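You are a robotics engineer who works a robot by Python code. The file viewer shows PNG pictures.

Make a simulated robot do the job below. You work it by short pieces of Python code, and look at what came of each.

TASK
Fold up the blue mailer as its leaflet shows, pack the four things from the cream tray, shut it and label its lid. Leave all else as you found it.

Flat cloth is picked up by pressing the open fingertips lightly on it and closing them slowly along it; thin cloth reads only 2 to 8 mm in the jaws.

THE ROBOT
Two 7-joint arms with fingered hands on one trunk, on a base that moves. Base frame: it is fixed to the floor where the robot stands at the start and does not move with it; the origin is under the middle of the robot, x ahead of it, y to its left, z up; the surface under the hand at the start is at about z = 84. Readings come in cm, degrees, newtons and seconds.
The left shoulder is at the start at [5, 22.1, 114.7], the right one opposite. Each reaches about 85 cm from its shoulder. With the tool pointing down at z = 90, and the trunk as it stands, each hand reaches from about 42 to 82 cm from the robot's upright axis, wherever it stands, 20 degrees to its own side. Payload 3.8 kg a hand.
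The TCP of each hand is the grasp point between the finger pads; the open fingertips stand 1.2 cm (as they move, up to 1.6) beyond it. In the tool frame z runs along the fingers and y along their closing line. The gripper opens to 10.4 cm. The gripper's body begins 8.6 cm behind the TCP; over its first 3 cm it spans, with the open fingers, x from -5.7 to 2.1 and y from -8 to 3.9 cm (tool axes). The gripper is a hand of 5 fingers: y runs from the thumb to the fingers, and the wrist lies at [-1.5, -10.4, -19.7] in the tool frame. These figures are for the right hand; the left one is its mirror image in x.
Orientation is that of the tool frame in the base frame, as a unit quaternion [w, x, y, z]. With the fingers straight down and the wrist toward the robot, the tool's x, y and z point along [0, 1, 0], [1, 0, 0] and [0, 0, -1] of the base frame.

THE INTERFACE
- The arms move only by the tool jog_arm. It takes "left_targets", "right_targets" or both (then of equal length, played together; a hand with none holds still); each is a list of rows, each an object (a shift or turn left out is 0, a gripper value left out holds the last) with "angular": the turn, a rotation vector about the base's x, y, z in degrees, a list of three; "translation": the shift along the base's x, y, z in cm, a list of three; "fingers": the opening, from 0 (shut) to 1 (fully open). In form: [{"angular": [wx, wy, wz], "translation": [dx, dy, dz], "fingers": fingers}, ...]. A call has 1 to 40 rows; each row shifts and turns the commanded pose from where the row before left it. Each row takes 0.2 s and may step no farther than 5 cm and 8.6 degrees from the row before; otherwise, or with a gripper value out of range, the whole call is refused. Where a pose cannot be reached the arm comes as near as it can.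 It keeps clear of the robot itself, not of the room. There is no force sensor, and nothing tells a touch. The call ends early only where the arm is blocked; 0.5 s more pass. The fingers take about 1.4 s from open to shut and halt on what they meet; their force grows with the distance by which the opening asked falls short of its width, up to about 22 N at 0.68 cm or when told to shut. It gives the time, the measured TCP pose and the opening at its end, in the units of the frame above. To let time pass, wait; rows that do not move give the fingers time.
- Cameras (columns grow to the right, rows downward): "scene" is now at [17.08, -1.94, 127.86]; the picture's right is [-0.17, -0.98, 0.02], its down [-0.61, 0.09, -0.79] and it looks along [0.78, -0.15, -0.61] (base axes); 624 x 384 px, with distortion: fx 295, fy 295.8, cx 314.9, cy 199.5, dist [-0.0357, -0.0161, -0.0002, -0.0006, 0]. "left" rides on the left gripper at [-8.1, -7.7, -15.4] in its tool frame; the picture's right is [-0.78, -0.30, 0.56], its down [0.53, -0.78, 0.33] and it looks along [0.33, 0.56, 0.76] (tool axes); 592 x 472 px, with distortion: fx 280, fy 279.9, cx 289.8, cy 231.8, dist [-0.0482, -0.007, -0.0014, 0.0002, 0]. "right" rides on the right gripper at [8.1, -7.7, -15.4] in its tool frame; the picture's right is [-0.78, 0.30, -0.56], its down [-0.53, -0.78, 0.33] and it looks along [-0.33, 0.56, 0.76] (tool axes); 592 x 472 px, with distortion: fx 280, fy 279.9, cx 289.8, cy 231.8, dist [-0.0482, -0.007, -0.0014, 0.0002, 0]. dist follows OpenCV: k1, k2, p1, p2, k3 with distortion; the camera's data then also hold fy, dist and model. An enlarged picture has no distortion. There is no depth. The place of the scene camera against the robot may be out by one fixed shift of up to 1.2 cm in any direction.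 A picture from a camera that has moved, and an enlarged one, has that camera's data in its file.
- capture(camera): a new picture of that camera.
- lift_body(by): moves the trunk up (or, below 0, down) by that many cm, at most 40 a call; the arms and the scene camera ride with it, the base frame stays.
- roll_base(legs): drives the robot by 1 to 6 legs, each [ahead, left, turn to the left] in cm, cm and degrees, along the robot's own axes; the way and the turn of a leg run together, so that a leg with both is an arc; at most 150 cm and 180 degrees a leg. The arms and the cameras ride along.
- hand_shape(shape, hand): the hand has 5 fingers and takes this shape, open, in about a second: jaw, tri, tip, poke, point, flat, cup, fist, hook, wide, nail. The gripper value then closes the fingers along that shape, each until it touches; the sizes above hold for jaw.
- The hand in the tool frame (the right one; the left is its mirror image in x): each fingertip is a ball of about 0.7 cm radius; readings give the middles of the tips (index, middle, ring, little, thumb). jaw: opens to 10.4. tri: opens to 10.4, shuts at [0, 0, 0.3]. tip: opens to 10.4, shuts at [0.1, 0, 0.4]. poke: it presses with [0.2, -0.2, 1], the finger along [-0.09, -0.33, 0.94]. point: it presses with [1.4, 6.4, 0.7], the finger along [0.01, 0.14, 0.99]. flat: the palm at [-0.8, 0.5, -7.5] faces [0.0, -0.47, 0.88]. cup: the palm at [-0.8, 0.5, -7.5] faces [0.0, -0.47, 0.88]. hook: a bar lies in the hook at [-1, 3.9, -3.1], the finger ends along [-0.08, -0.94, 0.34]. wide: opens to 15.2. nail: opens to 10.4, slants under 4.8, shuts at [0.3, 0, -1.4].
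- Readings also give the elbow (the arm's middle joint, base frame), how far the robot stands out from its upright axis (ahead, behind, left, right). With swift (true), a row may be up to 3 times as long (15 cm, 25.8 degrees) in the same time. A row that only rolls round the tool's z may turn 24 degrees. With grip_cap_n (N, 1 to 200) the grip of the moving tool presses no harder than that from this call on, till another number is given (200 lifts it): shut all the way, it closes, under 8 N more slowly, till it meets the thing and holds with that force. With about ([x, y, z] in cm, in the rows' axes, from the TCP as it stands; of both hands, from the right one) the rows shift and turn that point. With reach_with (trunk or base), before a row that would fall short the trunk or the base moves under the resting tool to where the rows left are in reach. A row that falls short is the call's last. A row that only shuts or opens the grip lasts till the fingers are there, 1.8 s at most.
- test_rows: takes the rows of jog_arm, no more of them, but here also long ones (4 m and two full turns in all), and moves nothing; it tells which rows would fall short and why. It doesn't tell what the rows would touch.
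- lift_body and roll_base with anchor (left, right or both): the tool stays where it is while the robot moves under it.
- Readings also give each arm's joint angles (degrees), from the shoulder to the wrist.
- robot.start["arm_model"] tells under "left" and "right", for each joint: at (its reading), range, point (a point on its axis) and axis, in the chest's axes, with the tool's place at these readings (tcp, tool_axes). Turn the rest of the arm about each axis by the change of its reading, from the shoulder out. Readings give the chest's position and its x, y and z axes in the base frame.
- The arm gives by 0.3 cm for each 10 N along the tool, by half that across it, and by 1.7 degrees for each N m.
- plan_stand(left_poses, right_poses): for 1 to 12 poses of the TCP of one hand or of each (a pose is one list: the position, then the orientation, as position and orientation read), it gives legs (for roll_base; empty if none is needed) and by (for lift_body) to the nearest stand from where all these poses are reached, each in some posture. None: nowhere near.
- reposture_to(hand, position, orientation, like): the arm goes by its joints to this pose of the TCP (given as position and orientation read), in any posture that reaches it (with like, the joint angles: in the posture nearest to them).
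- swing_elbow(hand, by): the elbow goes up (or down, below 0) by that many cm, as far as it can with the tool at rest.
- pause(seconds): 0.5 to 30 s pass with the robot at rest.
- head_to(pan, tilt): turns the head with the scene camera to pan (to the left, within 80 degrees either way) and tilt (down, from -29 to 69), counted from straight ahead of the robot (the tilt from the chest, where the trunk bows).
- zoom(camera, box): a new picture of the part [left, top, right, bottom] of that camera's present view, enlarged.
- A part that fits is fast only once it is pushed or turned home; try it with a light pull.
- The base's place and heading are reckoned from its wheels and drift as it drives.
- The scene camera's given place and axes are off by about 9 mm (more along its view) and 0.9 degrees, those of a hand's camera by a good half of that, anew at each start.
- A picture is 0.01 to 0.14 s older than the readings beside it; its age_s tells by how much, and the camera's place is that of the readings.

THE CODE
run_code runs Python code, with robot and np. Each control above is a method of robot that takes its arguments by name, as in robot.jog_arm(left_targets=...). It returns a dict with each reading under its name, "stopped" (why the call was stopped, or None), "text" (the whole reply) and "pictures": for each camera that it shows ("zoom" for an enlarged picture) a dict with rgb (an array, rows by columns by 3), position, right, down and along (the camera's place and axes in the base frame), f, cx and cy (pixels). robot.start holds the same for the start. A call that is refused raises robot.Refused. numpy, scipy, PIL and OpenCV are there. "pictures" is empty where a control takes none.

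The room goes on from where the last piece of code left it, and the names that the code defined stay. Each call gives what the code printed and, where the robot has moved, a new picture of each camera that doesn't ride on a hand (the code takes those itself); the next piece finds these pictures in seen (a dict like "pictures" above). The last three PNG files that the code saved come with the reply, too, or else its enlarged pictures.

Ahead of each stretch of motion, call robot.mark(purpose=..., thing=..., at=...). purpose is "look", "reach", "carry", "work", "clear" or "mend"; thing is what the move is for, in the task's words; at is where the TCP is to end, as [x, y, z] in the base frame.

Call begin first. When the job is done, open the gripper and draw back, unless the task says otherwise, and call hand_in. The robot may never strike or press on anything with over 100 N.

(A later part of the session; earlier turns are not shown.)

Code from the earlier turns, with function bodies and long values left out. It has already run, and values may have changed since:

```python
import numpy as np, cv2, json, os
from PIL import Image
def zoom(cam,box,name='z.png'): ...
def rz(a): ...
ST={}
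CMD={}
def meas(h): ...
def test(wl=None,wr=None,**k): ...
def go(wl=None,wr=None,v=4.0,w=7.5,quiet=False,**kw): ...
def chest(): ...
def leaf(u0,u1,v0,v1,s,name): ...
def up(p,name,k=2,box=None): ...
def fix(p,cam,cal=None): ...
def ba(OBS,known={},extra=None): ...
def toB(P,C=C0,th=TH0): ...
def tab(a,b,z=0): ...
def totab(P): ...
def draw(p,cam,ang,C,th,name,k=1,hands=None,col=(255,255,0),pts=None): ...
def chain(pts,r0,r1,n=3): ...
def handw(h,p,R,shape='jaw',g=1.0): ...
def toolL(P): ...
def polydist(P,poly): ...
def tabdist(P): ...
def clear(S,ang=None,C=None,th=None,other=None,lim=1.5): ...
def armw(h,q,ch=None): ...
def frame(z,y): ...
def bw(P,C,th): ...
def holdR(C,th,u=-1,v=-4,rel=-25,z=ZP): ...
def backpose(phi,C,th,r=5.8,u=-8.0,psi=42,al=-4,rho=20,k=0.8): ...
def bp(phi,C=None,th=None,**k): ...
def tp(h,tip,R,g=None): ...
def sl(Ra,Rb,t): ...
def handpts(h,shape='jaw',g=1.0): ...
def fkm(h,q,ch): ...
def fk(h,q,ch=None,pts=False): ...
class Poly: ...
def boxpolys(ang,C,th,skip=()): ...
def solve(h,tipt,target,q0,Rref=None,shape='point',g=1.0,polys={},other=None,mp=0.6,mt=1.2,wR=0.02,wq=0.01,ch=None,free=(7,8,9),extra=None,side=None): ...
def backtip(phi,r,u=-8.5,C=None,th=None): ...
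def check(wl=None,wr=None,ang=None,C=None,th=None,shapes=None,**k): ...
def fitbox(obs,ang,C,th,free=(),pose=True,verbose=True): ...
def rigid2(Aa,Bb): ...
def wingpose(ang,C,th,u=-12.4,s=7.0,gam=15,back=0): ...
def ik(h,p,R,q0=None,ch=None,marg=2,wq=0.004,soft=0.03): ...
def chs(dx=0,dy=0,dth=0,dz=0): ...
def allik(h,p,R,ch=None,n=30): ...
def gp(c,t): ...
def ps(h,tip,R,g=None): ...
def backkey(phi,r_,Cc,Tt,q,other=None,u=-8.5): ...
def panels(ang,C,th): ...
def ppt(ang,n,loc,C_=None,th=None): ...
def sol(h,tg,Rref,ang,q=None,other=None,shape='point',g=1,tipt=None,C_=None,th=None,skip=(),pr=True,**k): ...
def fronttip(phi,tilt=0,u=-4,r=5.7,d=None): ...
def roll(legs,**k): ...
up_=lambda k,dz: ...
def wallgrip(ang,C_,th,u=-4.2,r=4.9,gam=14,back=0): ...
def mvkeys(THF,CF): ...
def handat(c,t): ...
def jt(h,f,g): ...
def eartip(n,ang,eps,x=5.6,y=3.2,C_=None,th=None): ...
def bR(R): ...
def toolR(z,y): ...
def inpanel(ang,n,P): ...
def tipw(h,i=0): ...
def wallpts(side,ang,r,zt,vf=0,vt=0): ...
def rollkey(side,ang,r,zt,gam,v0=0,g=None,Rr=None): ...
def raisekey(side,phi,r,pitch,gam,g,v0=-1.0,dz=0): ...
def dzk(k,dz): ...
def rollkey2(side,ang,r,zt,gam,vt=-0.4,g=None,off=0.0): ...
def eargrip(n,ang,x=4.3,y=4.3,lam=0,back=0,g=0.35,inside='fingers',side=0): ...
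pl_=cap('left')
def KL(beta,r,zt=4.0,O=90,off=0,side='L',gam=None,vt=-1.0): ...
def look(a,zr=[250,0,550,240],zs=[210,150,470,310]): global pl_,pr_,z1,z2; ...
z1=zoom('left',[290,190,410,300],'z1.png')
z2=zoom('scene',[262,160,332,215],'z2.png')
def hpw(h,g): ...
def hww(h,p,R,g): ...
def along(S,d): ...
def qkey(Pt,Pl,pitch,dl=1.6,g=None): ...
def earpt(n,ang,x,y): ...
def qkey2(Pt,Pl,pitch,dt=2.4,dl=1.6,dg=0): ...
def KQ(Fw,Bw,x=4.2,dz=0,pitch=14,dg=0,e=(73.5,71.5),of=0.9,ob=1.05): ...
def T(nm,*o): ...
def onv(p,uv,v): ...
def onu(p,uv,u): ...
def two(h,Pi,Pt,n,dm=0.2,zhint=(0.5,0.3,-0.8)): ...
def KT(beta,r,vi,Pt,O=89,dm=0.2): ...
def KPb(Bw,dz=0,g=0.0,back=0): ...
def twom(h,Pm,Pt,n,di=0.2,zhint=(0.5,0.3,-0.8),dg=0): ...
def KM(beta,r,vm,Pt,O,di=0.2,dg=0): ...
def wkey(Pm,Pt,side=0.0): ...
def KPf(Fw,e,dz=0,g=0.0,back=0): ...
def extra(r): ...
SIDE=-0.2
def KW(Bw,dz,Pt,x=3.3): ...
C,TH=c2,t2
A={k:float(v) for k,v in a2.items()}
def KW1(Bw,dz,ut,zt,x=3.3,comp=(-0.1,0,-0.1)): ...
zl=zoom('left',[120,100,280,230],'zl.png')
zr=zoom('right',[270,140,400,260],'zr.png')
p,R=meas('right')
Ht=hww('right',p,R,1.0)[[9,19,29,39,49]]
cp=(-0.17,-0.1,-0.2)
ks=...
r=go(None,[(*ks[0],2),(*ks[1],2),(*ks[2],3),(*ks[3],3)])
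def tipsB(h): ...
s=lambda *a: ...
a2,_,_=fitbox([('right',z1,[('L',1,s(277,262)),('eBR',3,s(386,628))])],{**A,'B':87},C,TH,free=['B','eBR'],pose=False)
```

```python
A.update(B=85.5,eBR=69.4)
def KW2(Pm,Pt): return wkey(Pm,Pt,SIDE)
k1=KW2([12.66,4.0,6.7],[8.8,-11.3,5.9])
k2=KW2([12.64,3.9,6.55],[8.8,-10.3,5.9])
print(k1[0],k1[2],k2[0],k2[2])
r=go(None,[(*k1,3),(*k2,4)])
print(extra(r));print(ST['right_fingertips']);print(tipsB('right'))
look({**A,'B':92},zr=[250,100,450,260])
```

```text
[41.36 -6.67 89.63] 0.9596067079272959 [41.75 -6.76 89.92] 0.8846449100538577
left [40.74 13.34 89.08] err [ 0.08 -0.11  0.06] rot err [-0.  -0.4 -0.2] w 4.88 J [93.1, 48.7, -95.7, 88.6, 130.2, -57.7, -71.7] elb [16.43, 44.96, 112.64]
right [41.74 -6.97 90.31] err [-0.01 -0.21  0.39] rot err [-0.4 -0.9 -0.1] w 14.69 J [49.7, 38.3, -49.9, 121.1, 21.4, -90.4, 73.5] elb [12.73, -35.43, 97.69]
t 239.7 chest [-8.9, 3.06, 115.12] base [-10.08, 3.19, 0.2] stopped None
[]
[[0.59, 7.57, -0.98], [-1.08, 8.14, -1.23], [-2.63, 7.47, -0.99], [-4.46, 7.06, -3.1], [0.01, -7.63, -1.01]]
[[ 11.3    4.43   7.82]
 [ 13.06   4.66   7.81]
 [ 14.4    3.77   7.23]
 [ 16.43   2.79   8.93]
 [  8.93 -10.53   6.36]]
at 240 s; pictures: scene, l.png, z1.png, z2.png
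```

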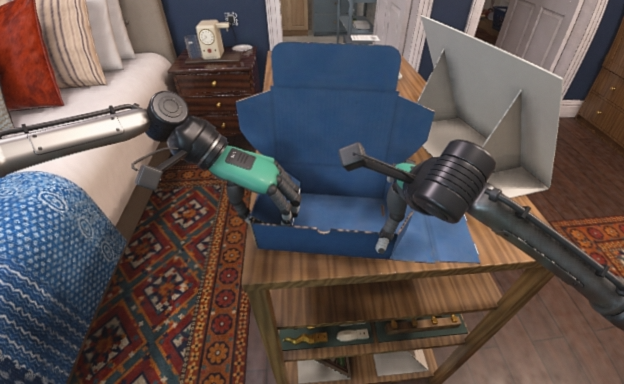

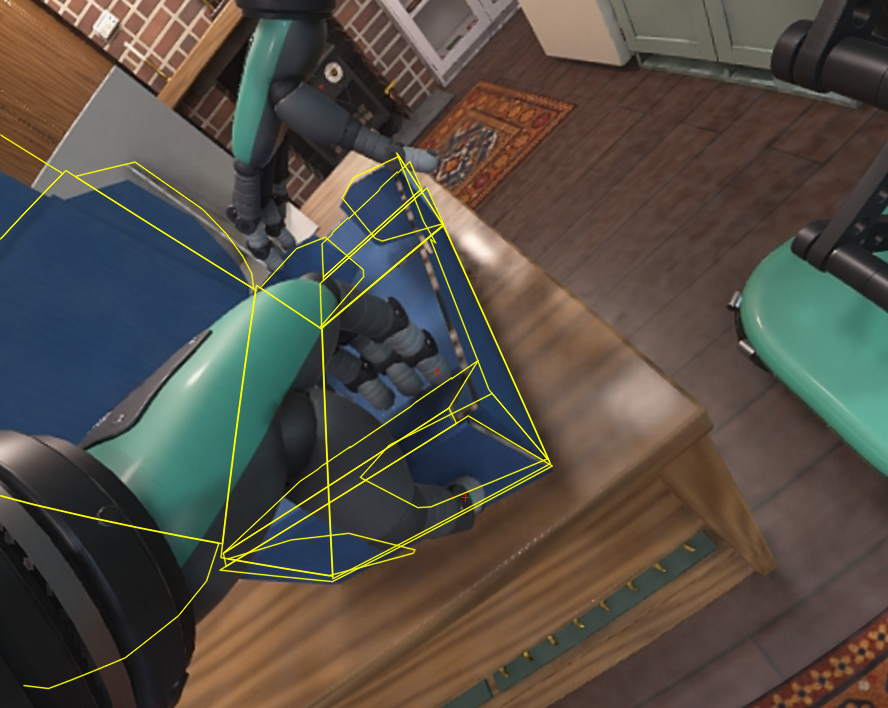

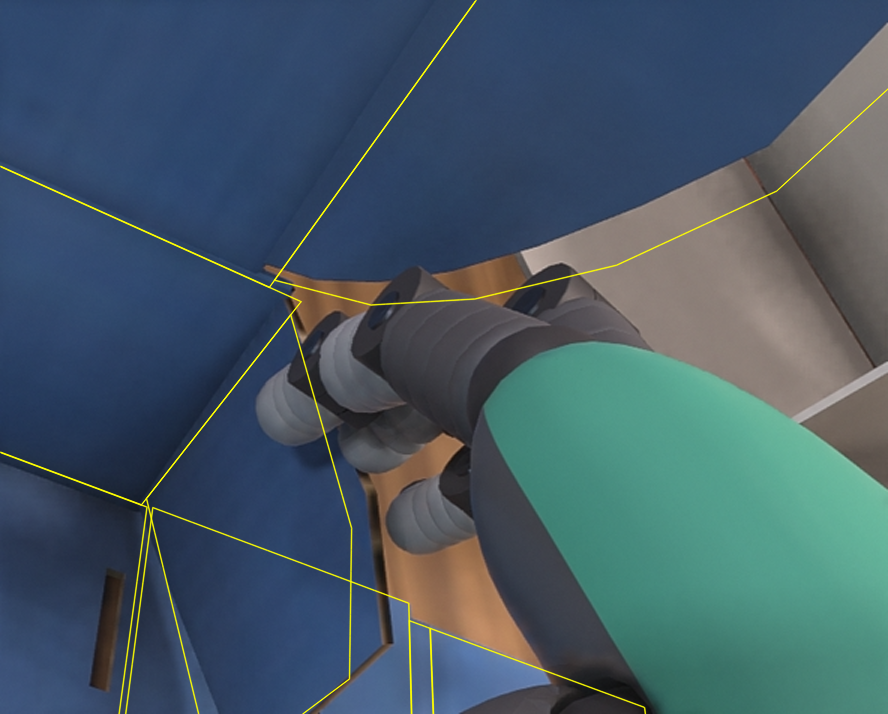

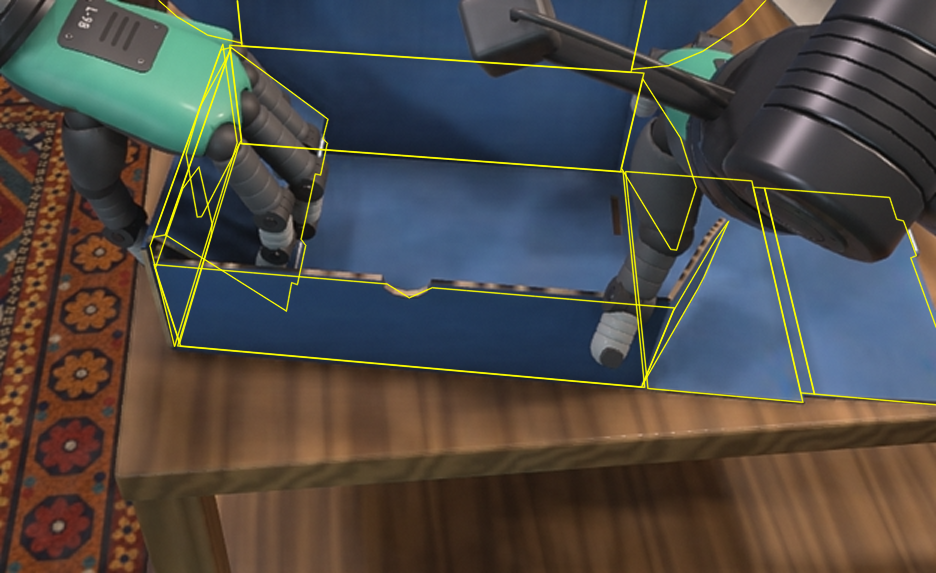

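```python
a2,_,_=fitbox([('right',z1,[('L',1,s(263,267)),('eBR',3,s(388,643))]),('scene',z2,[('F',6,s(669,300)),('F',5,s(432,284))]),('left',pl_,[('F',6,s(392,160))])],{**A,'B':87},C,TH,free=['B','eBR','F'],pose=False)
zl=zoom('left',[120,80,320,240],'zl.png')
p,R=meas('right');Ht=np.c_[p+R.apply(np.array(ST['right_fingertips'])),[0.7]*5]
draw(z1,'right',a2,C,TH,'z1.png',k=1.5,hands=Ht);draw(z2,'scene',a2,C,TH,'z2.png',k=1.5);draw(zl,'left',a2,C,TH,'zl.png',k=1.5,hands=Ht)
print(earpt('eBR',a2,3.7,7.05))
```

```text
C [45.29  3.09 84.25] th -93.3 {'B': np.float64(87.5), 'L': -2.0, 'F': np.float64(84.1), 'eBR': np.float64(64.9), 'eFR': 61.6, 'eBL': 81.2, 'eFL': 92.3, 'OL': 88.6, 'SL': 71.1, 'IL': 61.8} res [ 0.1 -0.   0.   0.   0.2 -0.   0.  -0.2 -0.  -0.4]
[13.18  4.81  7.19]
at 240 s; pictures: z1.png, z2.png, zl.png
```

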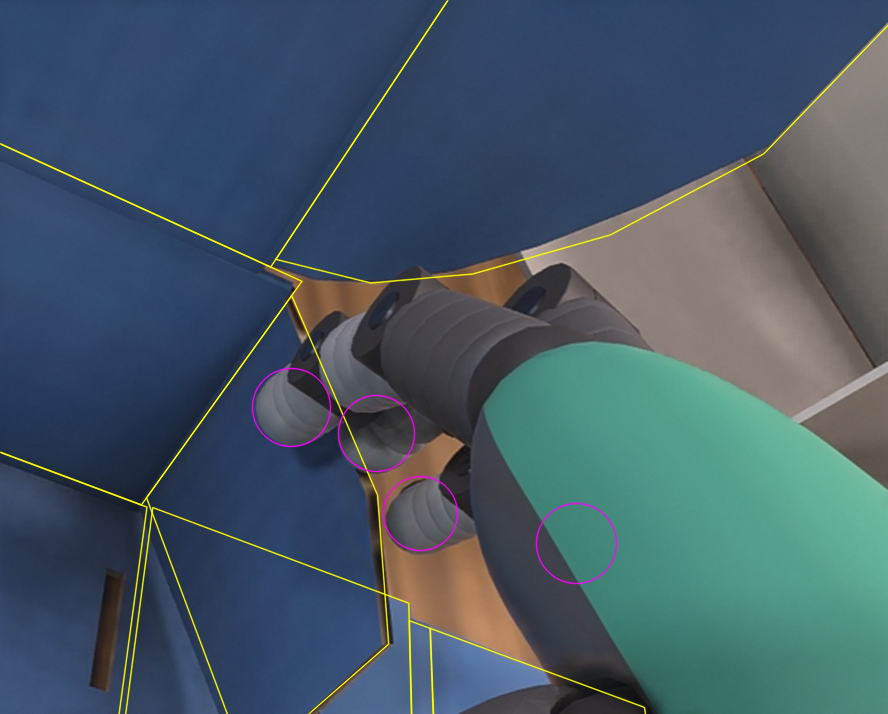

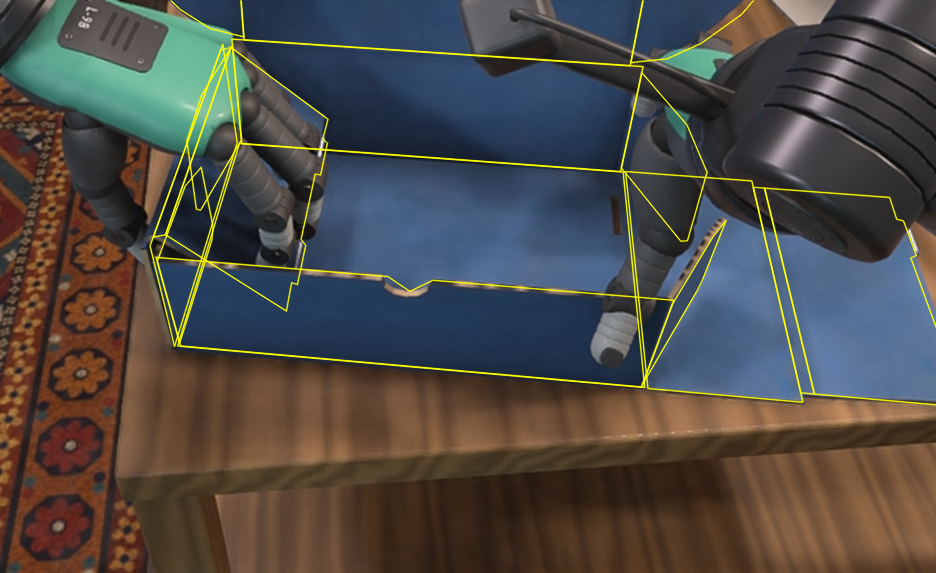

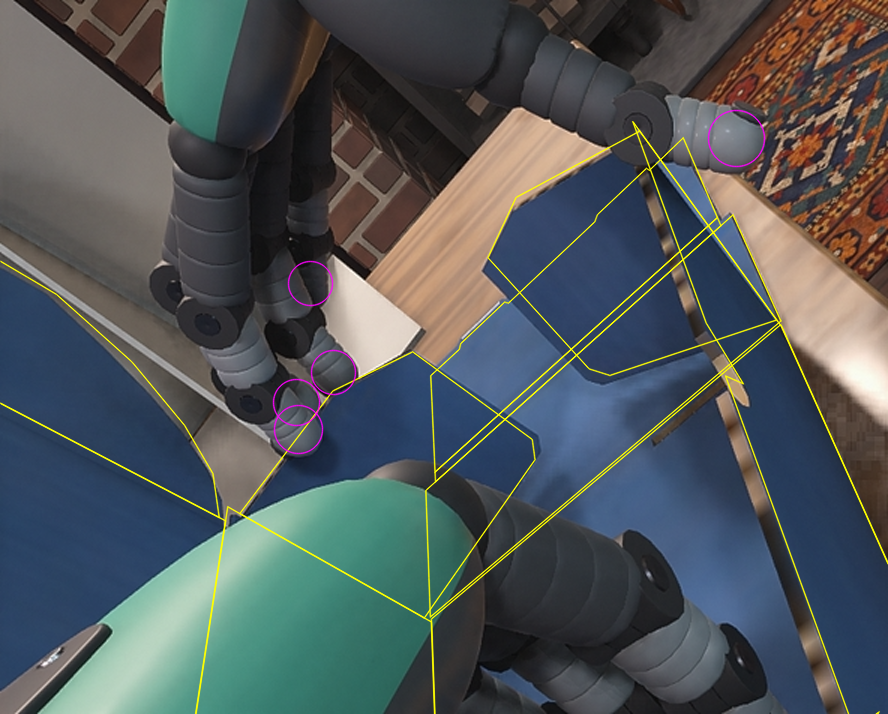

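```python
A.update(B=87.5,eBR=65,F=84.5)
k2=KW2([12.62,3.85,6.45],[8.8,-9.6,5.9])
print(k2[0],k2[2])
r=go(None,[(*k2,5)])
print(extra(r));print(ST['right_fingertips']);print(tipsB('right'))
look({**A,'B':89,'F':89},zr=[250,100,450,260])
```

```text
[42.03 -6.82 90.12] 0.8336196261321673
left [40.74 13.35 89.07] err [ 0.08 -0.1   0.05] rot err [-0.  -0.4 -0.2] w 4.88 J [93.1, 48.8, -95.7, 88.6, 130.2, -57.7, -71.7] elb [16.43, 44.96, 112.64]
right [42.06 -6.96 90.49] err [ 0.03 -0.14  0.37] rot err [-0.1 -0.8 -0.4] w 14.36 J [50.1, 37.9, -49.4, 120.3, 21.9, -90.7, 73.6] elb [12.77, -35.13, 97.9]
t 241.2 chest [-8.88, 3.06, 115.11] base [-10.08, 3.19, 0.2] stopped None
[]
[[0.6, 7.52, -0.91], [-1.07, 8.0, -1.05], [-2.77, 7.41, -0.84], [-4.44, 6.95, -3.08], [0.02, -7.35, -0.68]]
[[11.36  4.7   7.87]
 [13.09  4.84  7.73]
 [14.57  3.96  7.16]
 [16.46  2.93  9.  ]
 [ 8.78 -9.87  6.3 ]]
at 241 s; pictures: scene, l.png, z1.png, z2.png
```

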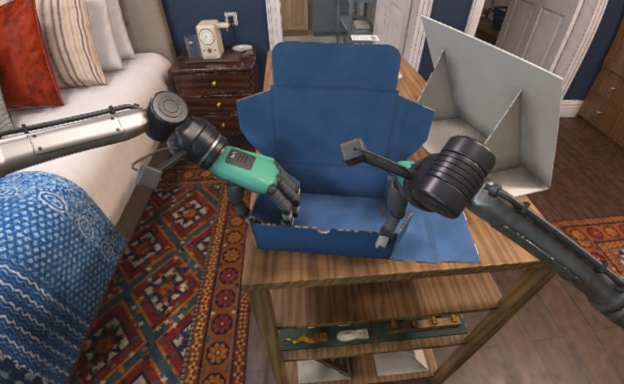

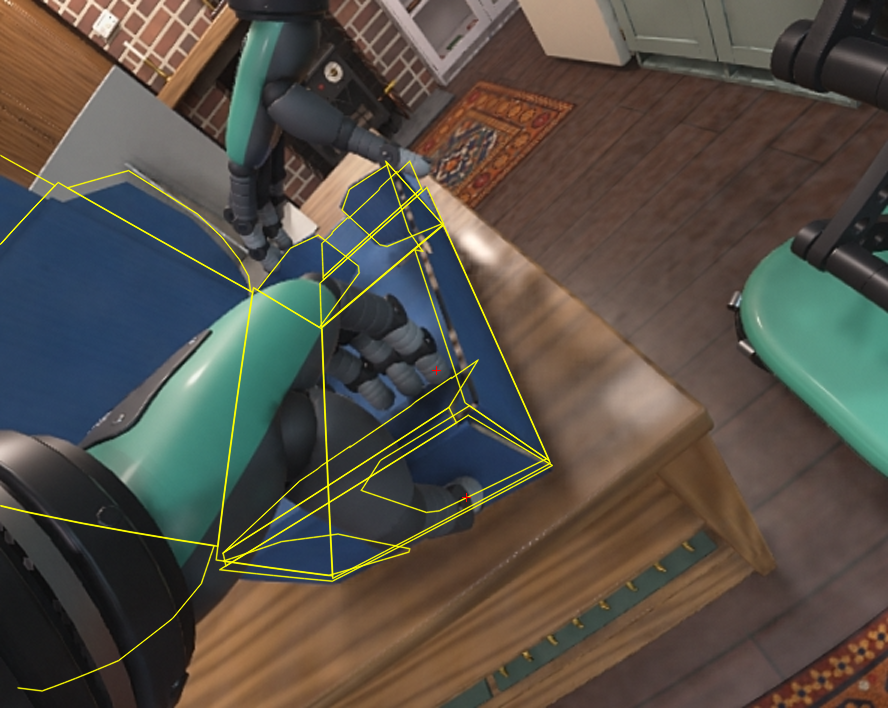

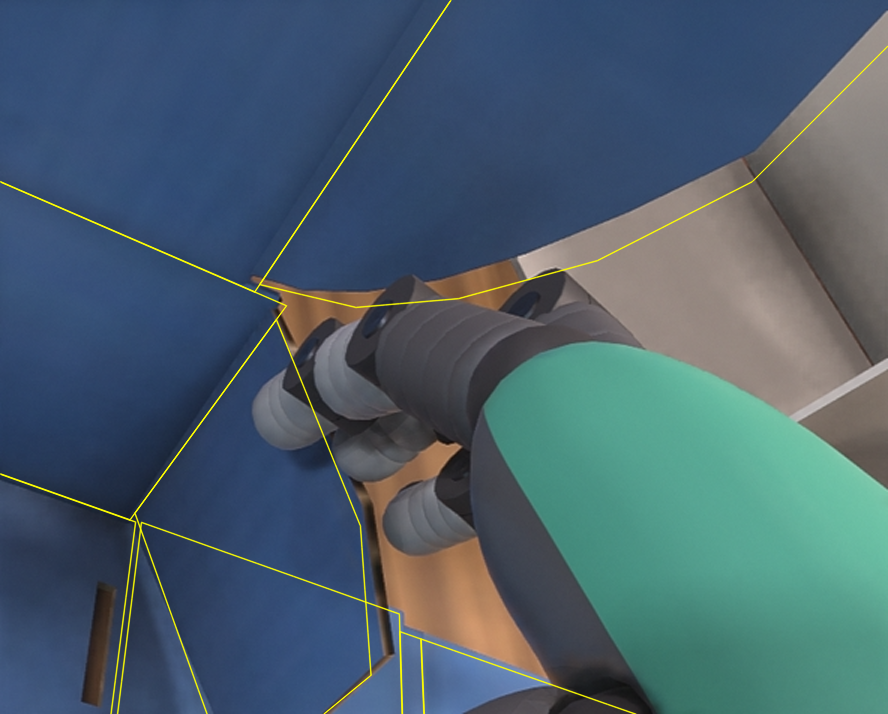

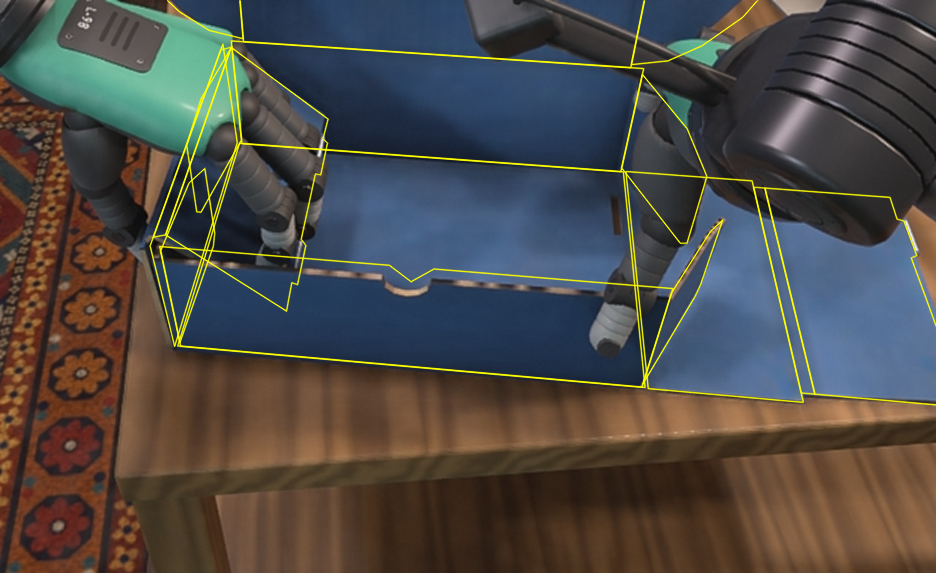

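```python
zl=zoom('left',[220,80,310,150],'zl.png');zl2=zoom('left',[250,210,390,320],'zl2.png');zs=zoom('scene',[360,210,430,265],'zs.png')
p,R=meas('right');Ht=np.c_[p+R.apply(np.array(ST['right_fingertips'])),[0.7]*5]
a2={**A,'F':85}
draw(zl,'left',a2,C,TH,'zl.png',k=1.5,hands=Ht);draw(zl2,'left',a2,C,TH,'zl2.png',k=1.5);draw(zs,'scene',a2,C,TH,'zs.png',k=1.5,hands=Ht)
```

```text
at 241 s; pictures: zl.png, zl2.png, zs.png
```

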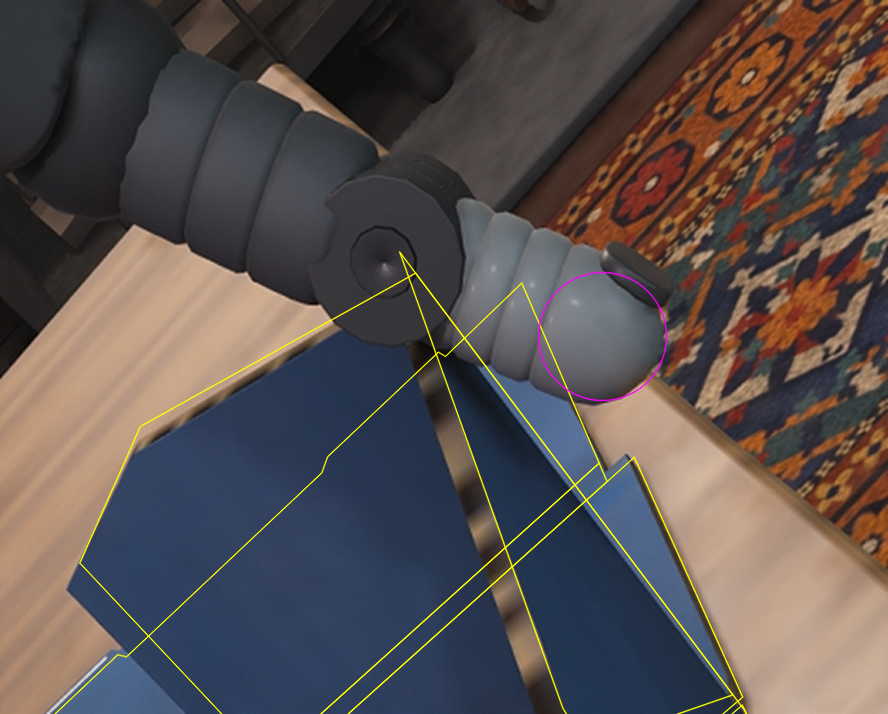

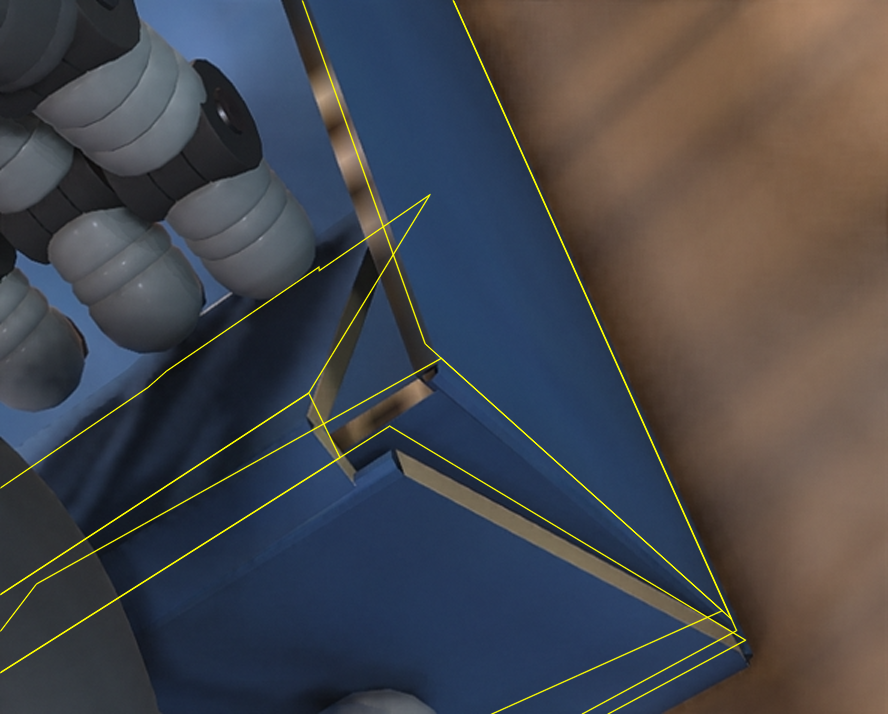

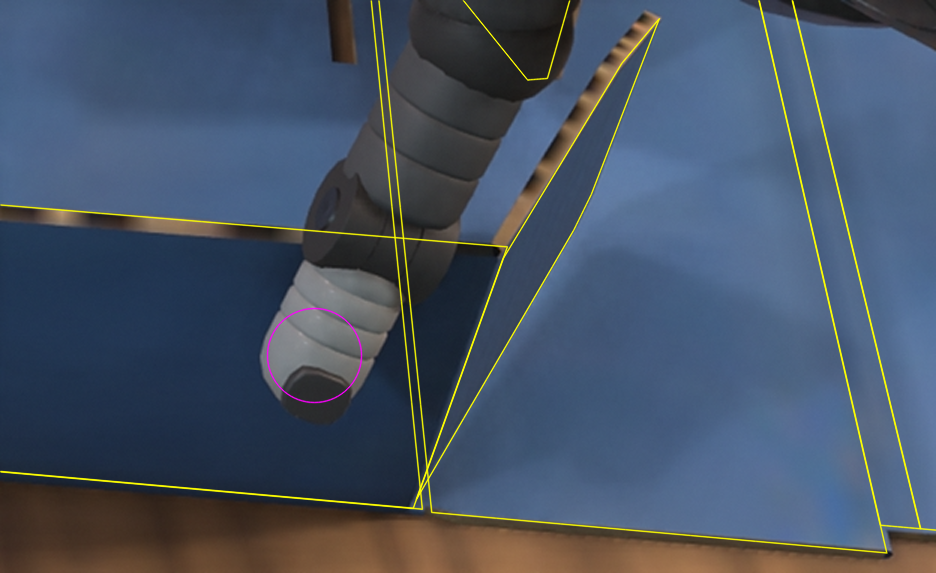

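```python
p,R,g=CMD['right']
r=go(None,[(p+rz(TH).apply([0,0.28,0.05]),R,0.79,3)])
print(extra(r));print(ST['right_fingertips']);print(tipsB('right'))
look({**A,'B':88,'F':88},zr=[250,100,450,260])
```

```text
left [40.73 13.35 89.06] err [ 0.07 -0.1   0.04] rot err [-0.  -0.4 -0.2] w 4.9 J [93.1, 48.8, -95.7, 88.6, 130.2, -57.7, -71.7] elb [16.43, 44.96, 112.64]
right [42.27 -6.96 90.7 ] err [-0.03 -0.12  0.53] rot err [-0.1 -0.8 -0.4] w 14.25 J [50.2, 37.8, -49.4, 120.0, 21.7, -90.6, 73.5] elb [12.96, -35.15, 97.75]
t 242.1 chest [-8.9, 3.06, 115.11] base [-10.08, 3.19, 0.2] stopped None
[]
[[0.68, 7.43, -0.84], [-1.12, 8.0, -0.97], [-2.77, 7.29, -0.8], [-4.24, 6.9, -2.94], [0.01, -7.4, -0.87]]
[[11.24  4.85  8.02]
 [13.11  5.04  7.86]
 [14.53  4.06  7.32]
 [16.22  3.15  9.11]
 [ 8.8  -9.74  6.69]]
at 242 s; pictures: scene, l.png, z1.png, z2.png
```

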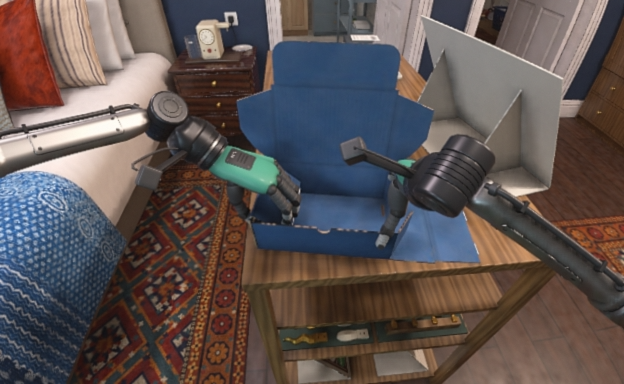

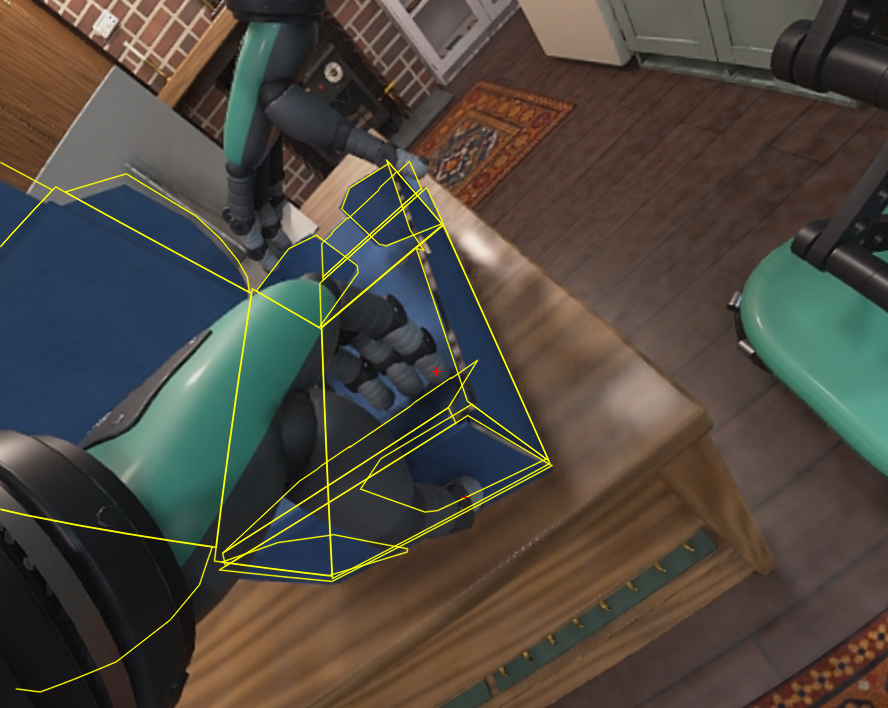

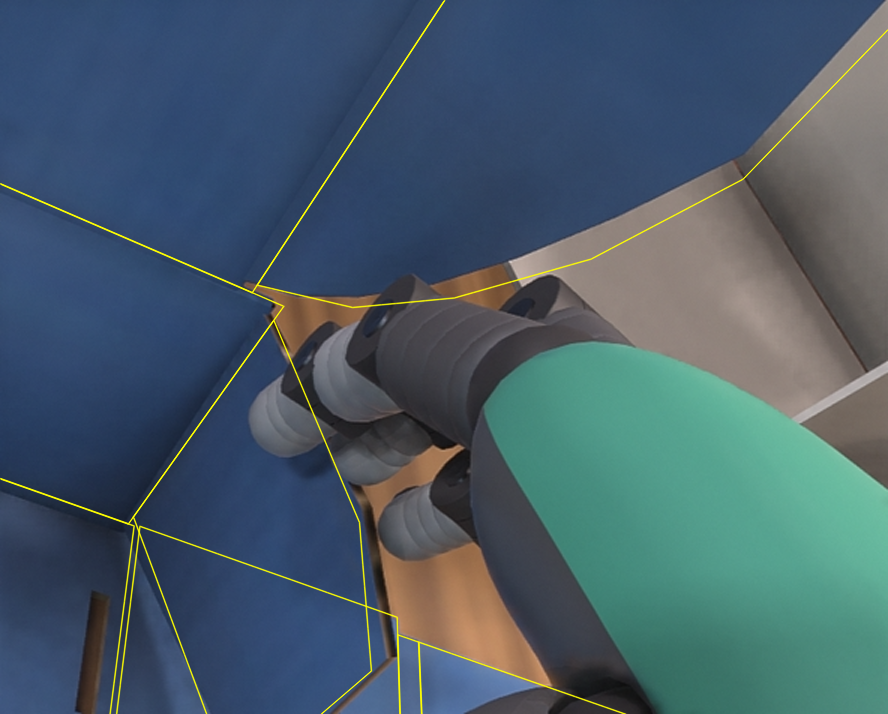

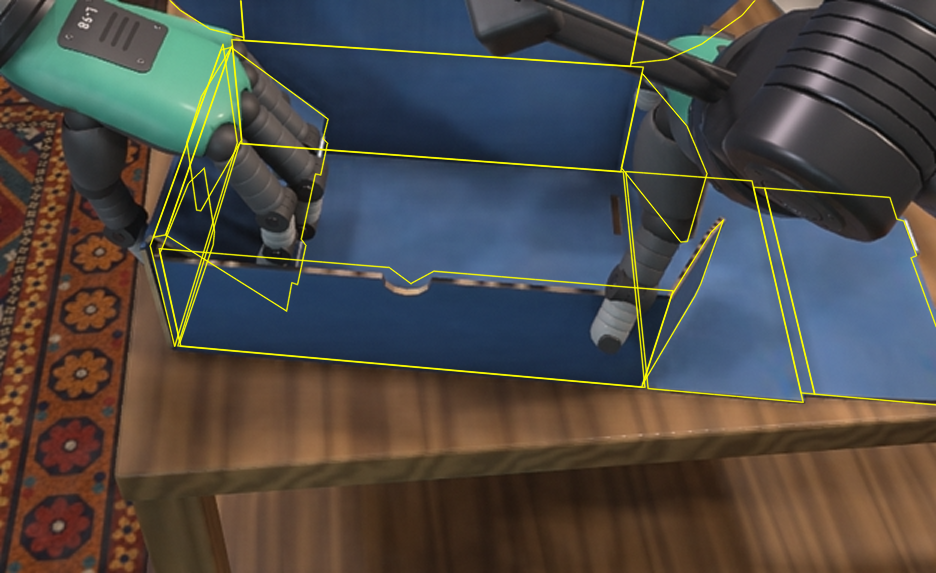

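```python
A.update(B=87,F=85.5)
print(tipsB('left'))
kl=[KM(b,r_,-4.2,[-12.72,-5.15,zt],90,di=-0.02)[0] for b,r_,zt in[(133,5.2,4.0),(143,5.1,4.0),(154,4.9,3.8),(165,4.7,3.5),(176,4.5,3.2)]]
pv=CMD['left']
for k in kl:
    print(k[0],round(k[2],2),(k[1]*pv[1].inv()).as_rotvec(degrees=True).round(1));pv=k
    S=handw('left',k[0],k[1],'jaw',k[2]);print(toB(S[[9,19,29,39,49],:3],C,TH).round(1).tolist())
test(kl,None)
```

```text
[[ -6.97  -5.84   4.97]
 [ -6.72  -4.11   4.91]
 [ -6.83  -2.49   5.29]
 [ -7.13  -1.     6.57]
 [-13.08  -5.     3.97]]
[40.63 13.14 88.95] 0.44 [ 0.3 -0.4  0.3]
[[-6.8, -5.9, 4.8], [-6.7, -4.2, 4.8], [-6.7, -2.5, 5.2], [-7.0, -1.0, 6.7], [-12.7, -5.2, 4.0]]
[40.65 13.41 88.61] 0.37 [ 6.4  0.3 -0.2]
[[-7.4, -5.9, 4.1], [-7.3, -4.2, 4.1], [-7.2, -2.5, 4.5], [-7.3, -1.0, 6.0], [-12.7, -5.2, 4.0]]
[40.68 13.79 88.24] 0.29 [ 3.9  0.4 -0.3]
[[-8.2, -5.9, 3.6], [-8.2, -4.2, 3.5], [-8.0, -2.5, 3.9], [-8.0, -1.0, 5.3], [-12.7, -5.2, 3.8]]
[40.72 14.21 87.93] 0.21 [ 0.9  2.8 -0.2]
[[-9.1, -5.9, 3.3], [-9.0, -4.2, 3.2], [-8.8, -2.5, 3.5], [-8.8, -0.9, 4.7], [-12.7, -5.2, 3.5]]
[40.88 14.68 87.83] 0.12 [-6.4 17.7  1. ]
[[-10.0, -5.8, 3.6], [-9.9, -4.2, 3.0], [-9.7, -2.5, 2.8], [-9.9, -0.6, 3.4], [-12.7, -5.2, 3.2]]
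7 rows: every row is in reach
left fingertips at the last pose, as now bent (base frame): [[40.1, 11.7, 88.1], [41.6, 11.3, 87.5], [43.2, 11.2, 87.3], [45.2, 11.3, 87.8], [41.1, 17.7, 87.3]]
at 242 s; pictures: scene
```

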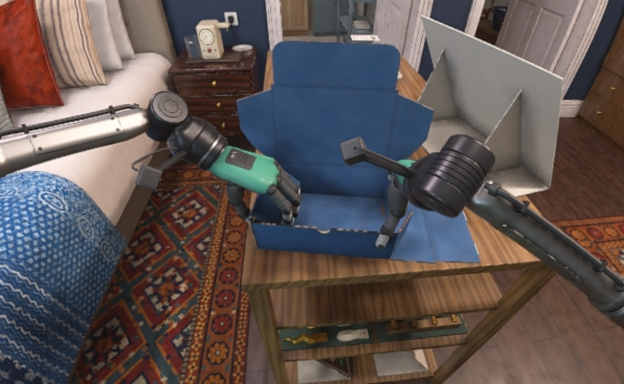

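```python
robot.mark(purpose='work',thing='blue mailer: left inner wall',at=list(map(float,kl[2][0])))
r=go([(*kl[0],2),(*kl[1],3),(*kl[2],3)],None)
print(extra(r));print(ST['left_fingertips']);print(tipsB('left'));print(tipsB('right'))
a2={**A,'OL':90,'SL':80,'IL':74}
look(a2,zr=[250,100,450,260],zs=[230,160,330,260])
```

```text
left [40.68 13.61 88.42] err [ 0.   -0.18  0.18] rot err [-0.  -0.2 -0.2] w 3.2 J [97.7, 44.8, -99.8, 88.7, 121.6, -60.3, -62.7] elb [18.0, 43.6, 113.9]
right [42.22 -6.94 90.71] err [-0.08 -0.1   0.54] rot err [-0.1 -1.1 -0.3] w 12.84 J [50.3, 37.8, -49.3, 120.0, 21.7, -90.5, 73.4] elb [13.15, -35.24, 97.92]
t 244.2 chest [-8.9, 3.04, 115.12] base [-10.08, 3.19, 0.2] stopped None
[]
[[-0.57, 2.16, 0.31], [1.05, 2.32, 0.31], [2.69, 2.02, 0.04], [4.28, 2.24, -1.17], [-0.11, -1.53, 0.06]]
[[ -8.1   -5.86   3.8 ]
 [ -7.89  -4.24   3.8 ]
 [ -8.12  -2.59   4.07]
 [ -7.81  -1.01   5.28]
 [-11.77  -5.27   4.15]]
[[11.05  3.85  7.33]
 [12.8   4.59  7.46]
 [14.26  3.61  7.08]
 [16.04  2.67  8.57]
 [ 9.05 -8.17  5.89]]
at 245 s; pictures: scene, l.png, z1.png, z2.png
```

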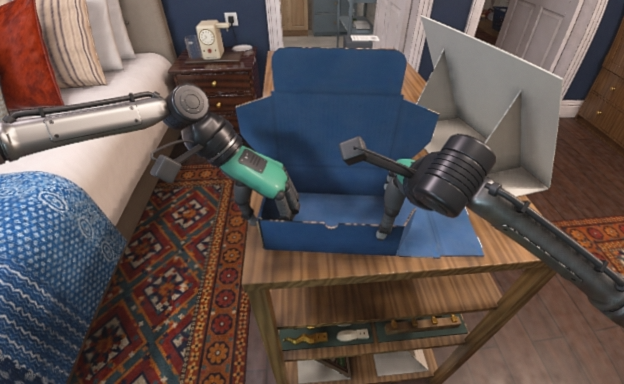

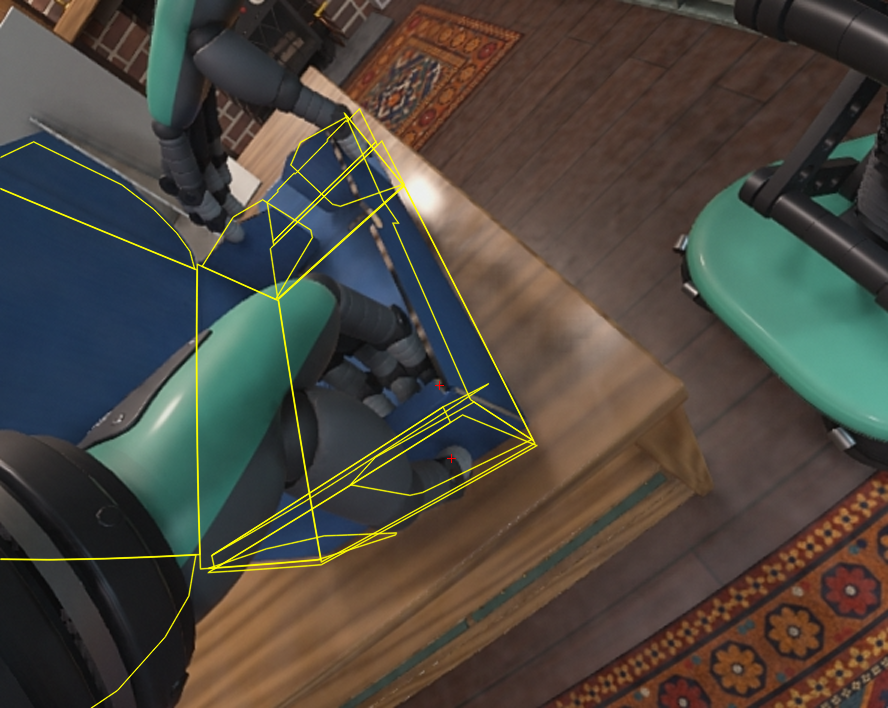

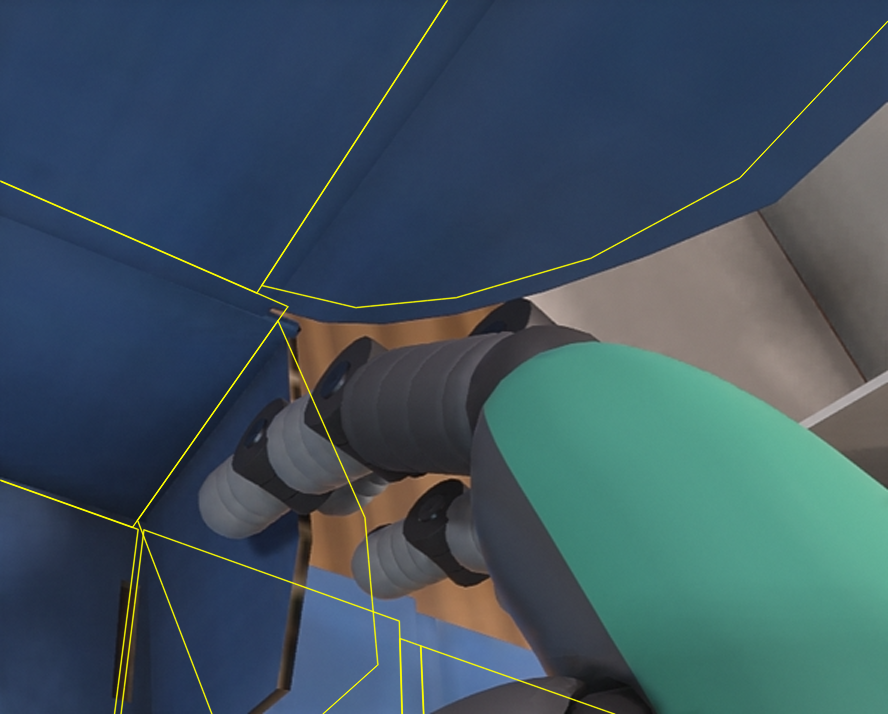

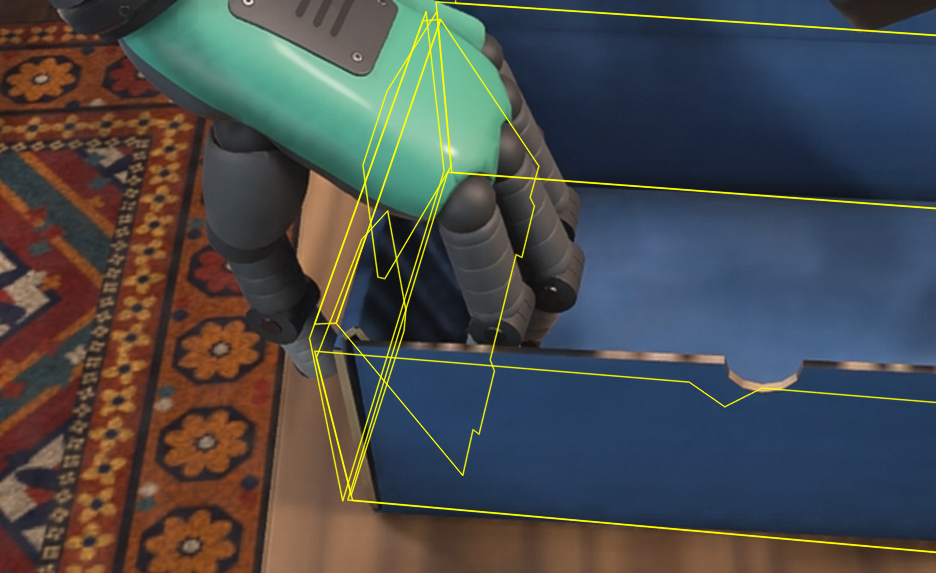

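```python
zs=zoom('scene',[210,150,490,290],'zs.png');zl=zoom('left',[220,200,390,335],'zl.png');zr=zoom('right',[150,120,420,340],'zr.png')
for z_,n in((zs,'zs.png'),(zl,'zl.png'),(zr,'zr.png')):
    Image.fromarray(cv2.resize(np.ascontiguousarray(z_['rgb']),None,fx=1.5,fy=1.5,interpolation=cv2.INTER_CUBIC)).save(n)
```

```text
at 245 s; pictures: zs.png, zl.png, zr.png
```

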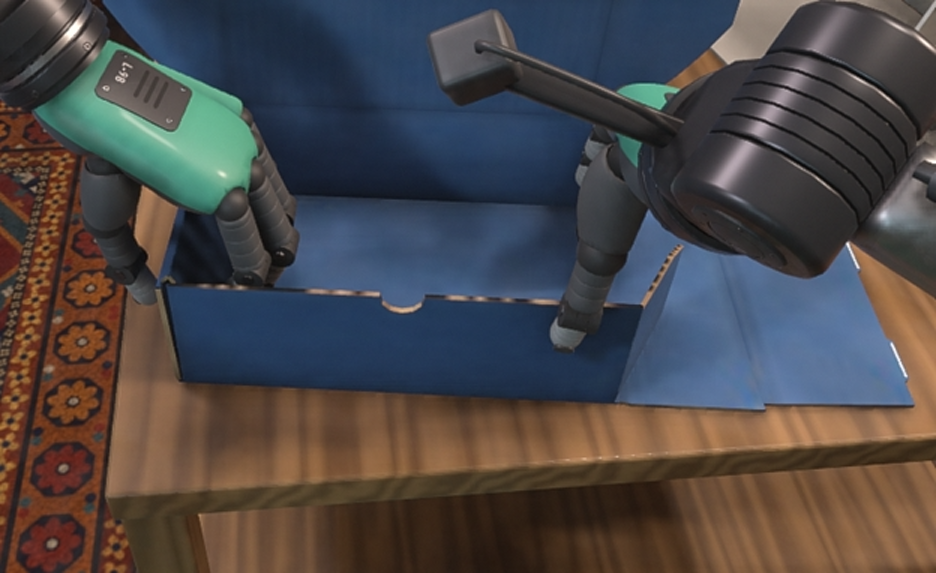

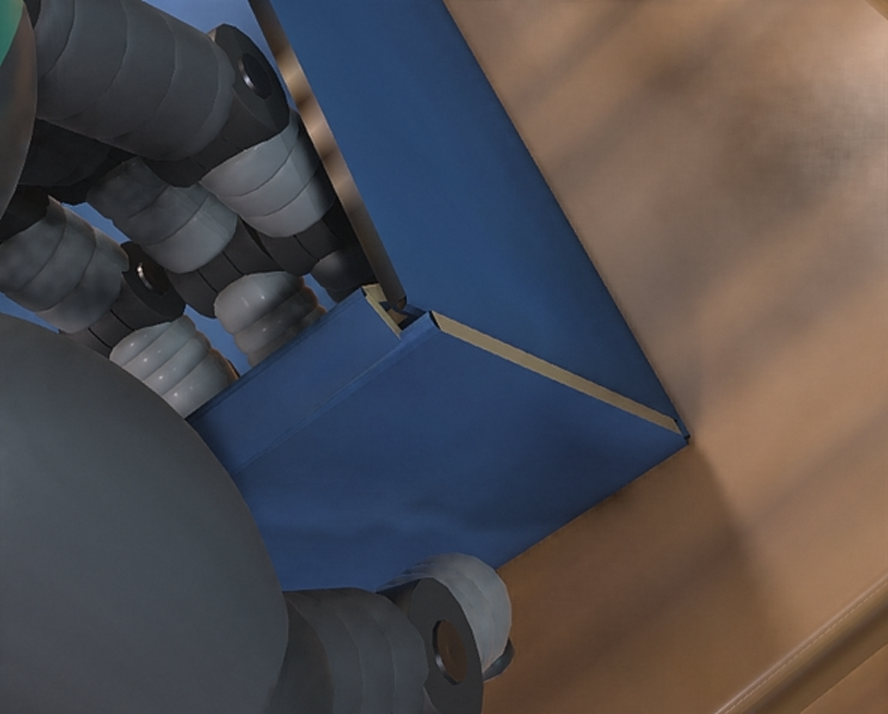

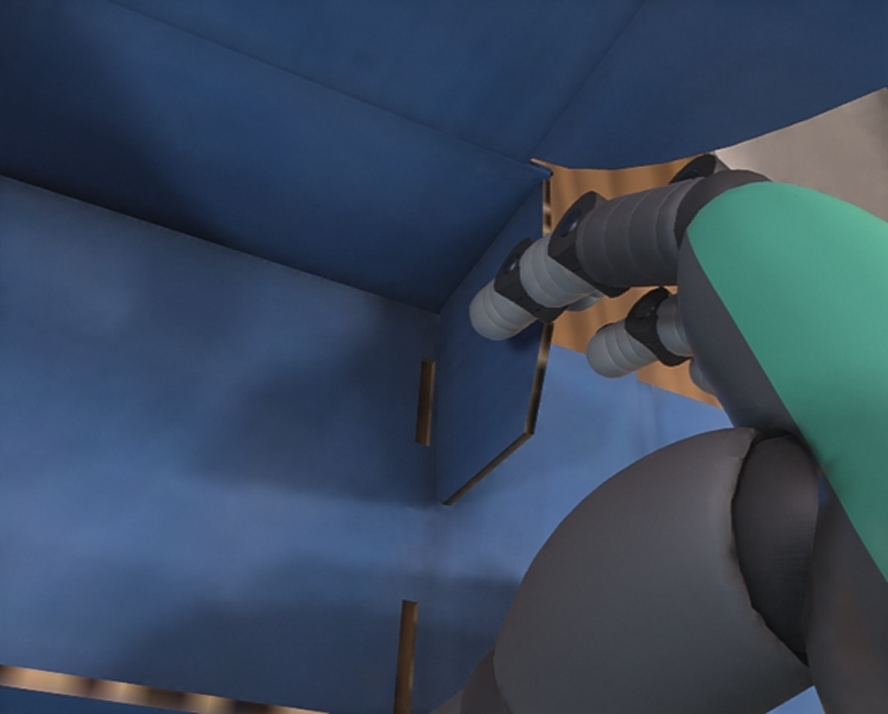

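```python
a2,c2,t2=fitbox([('scene',zs,[('F',1,s(617,402)),('F',0,s(182,381)),('F',6,s(641,307)),('F',2,s(166,286)),('OR',2,s(765,410)),('IR',2,s(913,407))]),
 ('right',zr,[('L',1,s(531,159)),('eBR',3,s(532,433)),('bot',2,s(440,313)),('eBR',2,s(447,504))]),
 ('left',zl,[('OL',3,s(432,315)),('IL',0,s(366,289)),('bot',0,s(684,437))])],{**A,'B':92,'F':92,'eBR':85,'SL':60,'IL':90},C,TH,free=['B','F','eBR','OL','SL'])
print(panels(a2,c2,t2)[0]['F'][[0,1,2,6]]-c2)
```

```text
C [45.56  2.37 84.25] th -90.7 {'B': np.float64(93.8), 'L': -2.0, 'F': np.float64(89.8), 'eBR': np.float64(85.2), 'eFR': 61.6, 'eBL': 81.2, 'eFL': 92.3, 'OL': np.float64(88.6), 'SL': np.float64(56.3), 'IL': 90} res [-24.   -1.2  24.2   1.1   0.2   0.    0.1  -0.   -0.2  -0.   -0.3   0.1  -0.1   0.1  -0.1   0.    0.1  -0.1   0.1  -0.2   0.1  -0.1   0.    0.    0.   -0.2]
[[ -7.94 -11.4    0.  ]
 [ -7.66  11.6    0.  ]
 [ -7.68  11.6    7.5 ]
 [ -7.97 -11.4    7.5 ]]
at 245 s; pictures: none, as the robot has not moved
```

```python
a2,c2,t2=fitbox([('scene',zs,[('F',0,s(617,402)),('F',1,s(182,381)),('F',6,s(641,307)),('F',2,s(166,286)),('OR',2,s(765,410)),('IR',2,s(913,407))]),
 ('right',zr,[('L',1,s(531,159)),('eBR',3,s(532,433)),('bot',2,s(440,313)),('eBR',2,s(447,504))]),
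 ('left',zl,[('OL',3,s(432,315)),('IL',0,s(366,289)),('bot',0,s(684,437))])],{**A,'B':92,'F':92,'eBR':85,'SL':60,'IL':90},C,TH,free=['B','F','eBR','OL','SL'])
A.update(a2);C,TH=c2,t2
print(tipsB('left'));print(tipsB('right'))
draw(zs,'scene',A,C,TH,'zs.png',k=1.5);draw(zr,'right',A,C,TH,'zr.png',k=1.5);draw(zl,'left',A,C,TH,'zl.png',k=1.5)
```

```text
C [45.55  2.36 84.25] th -90.8 {'B': np.float64(93.5), 'L': -2.0, 'F': np.float64(89.9), 'eBR': np.float64(85.4), 'eFR': 61.6, 'eBL': 81.2, 'eFL': 92.3, 'OL': np.float64(88.7), 'SL': np.float64(59.0), 'IL': 90} res [-0.2  0.   0.1 -0.1  0.2  0.1  0.1 -0.1 -0.2  0.  -0.3  0.2 -0.   0.1 -0.1  0.   0.1 -0.1  0.1 -0.2  0.1 -0.1  0.   0.   0.  -0.2]
[[ -9.08  -5.77   3.8 ]
 [ -8.79  -4.17   3.8 ]
 [ -8.95  -2.51   4.07]
 [ -8.57  -0.95   5.28]
 [-12.71  -5.02   4.15]]
[[10.49  3.08  7.33]
 [12.27  3.74  7.46]
 [13.68  2.7   7.08]
 [15.42  1.69  8.57]
 [ 7.96 -8.84  5.89]]
at 245 s; pictures: zs.png, zr.png, zl.png
```

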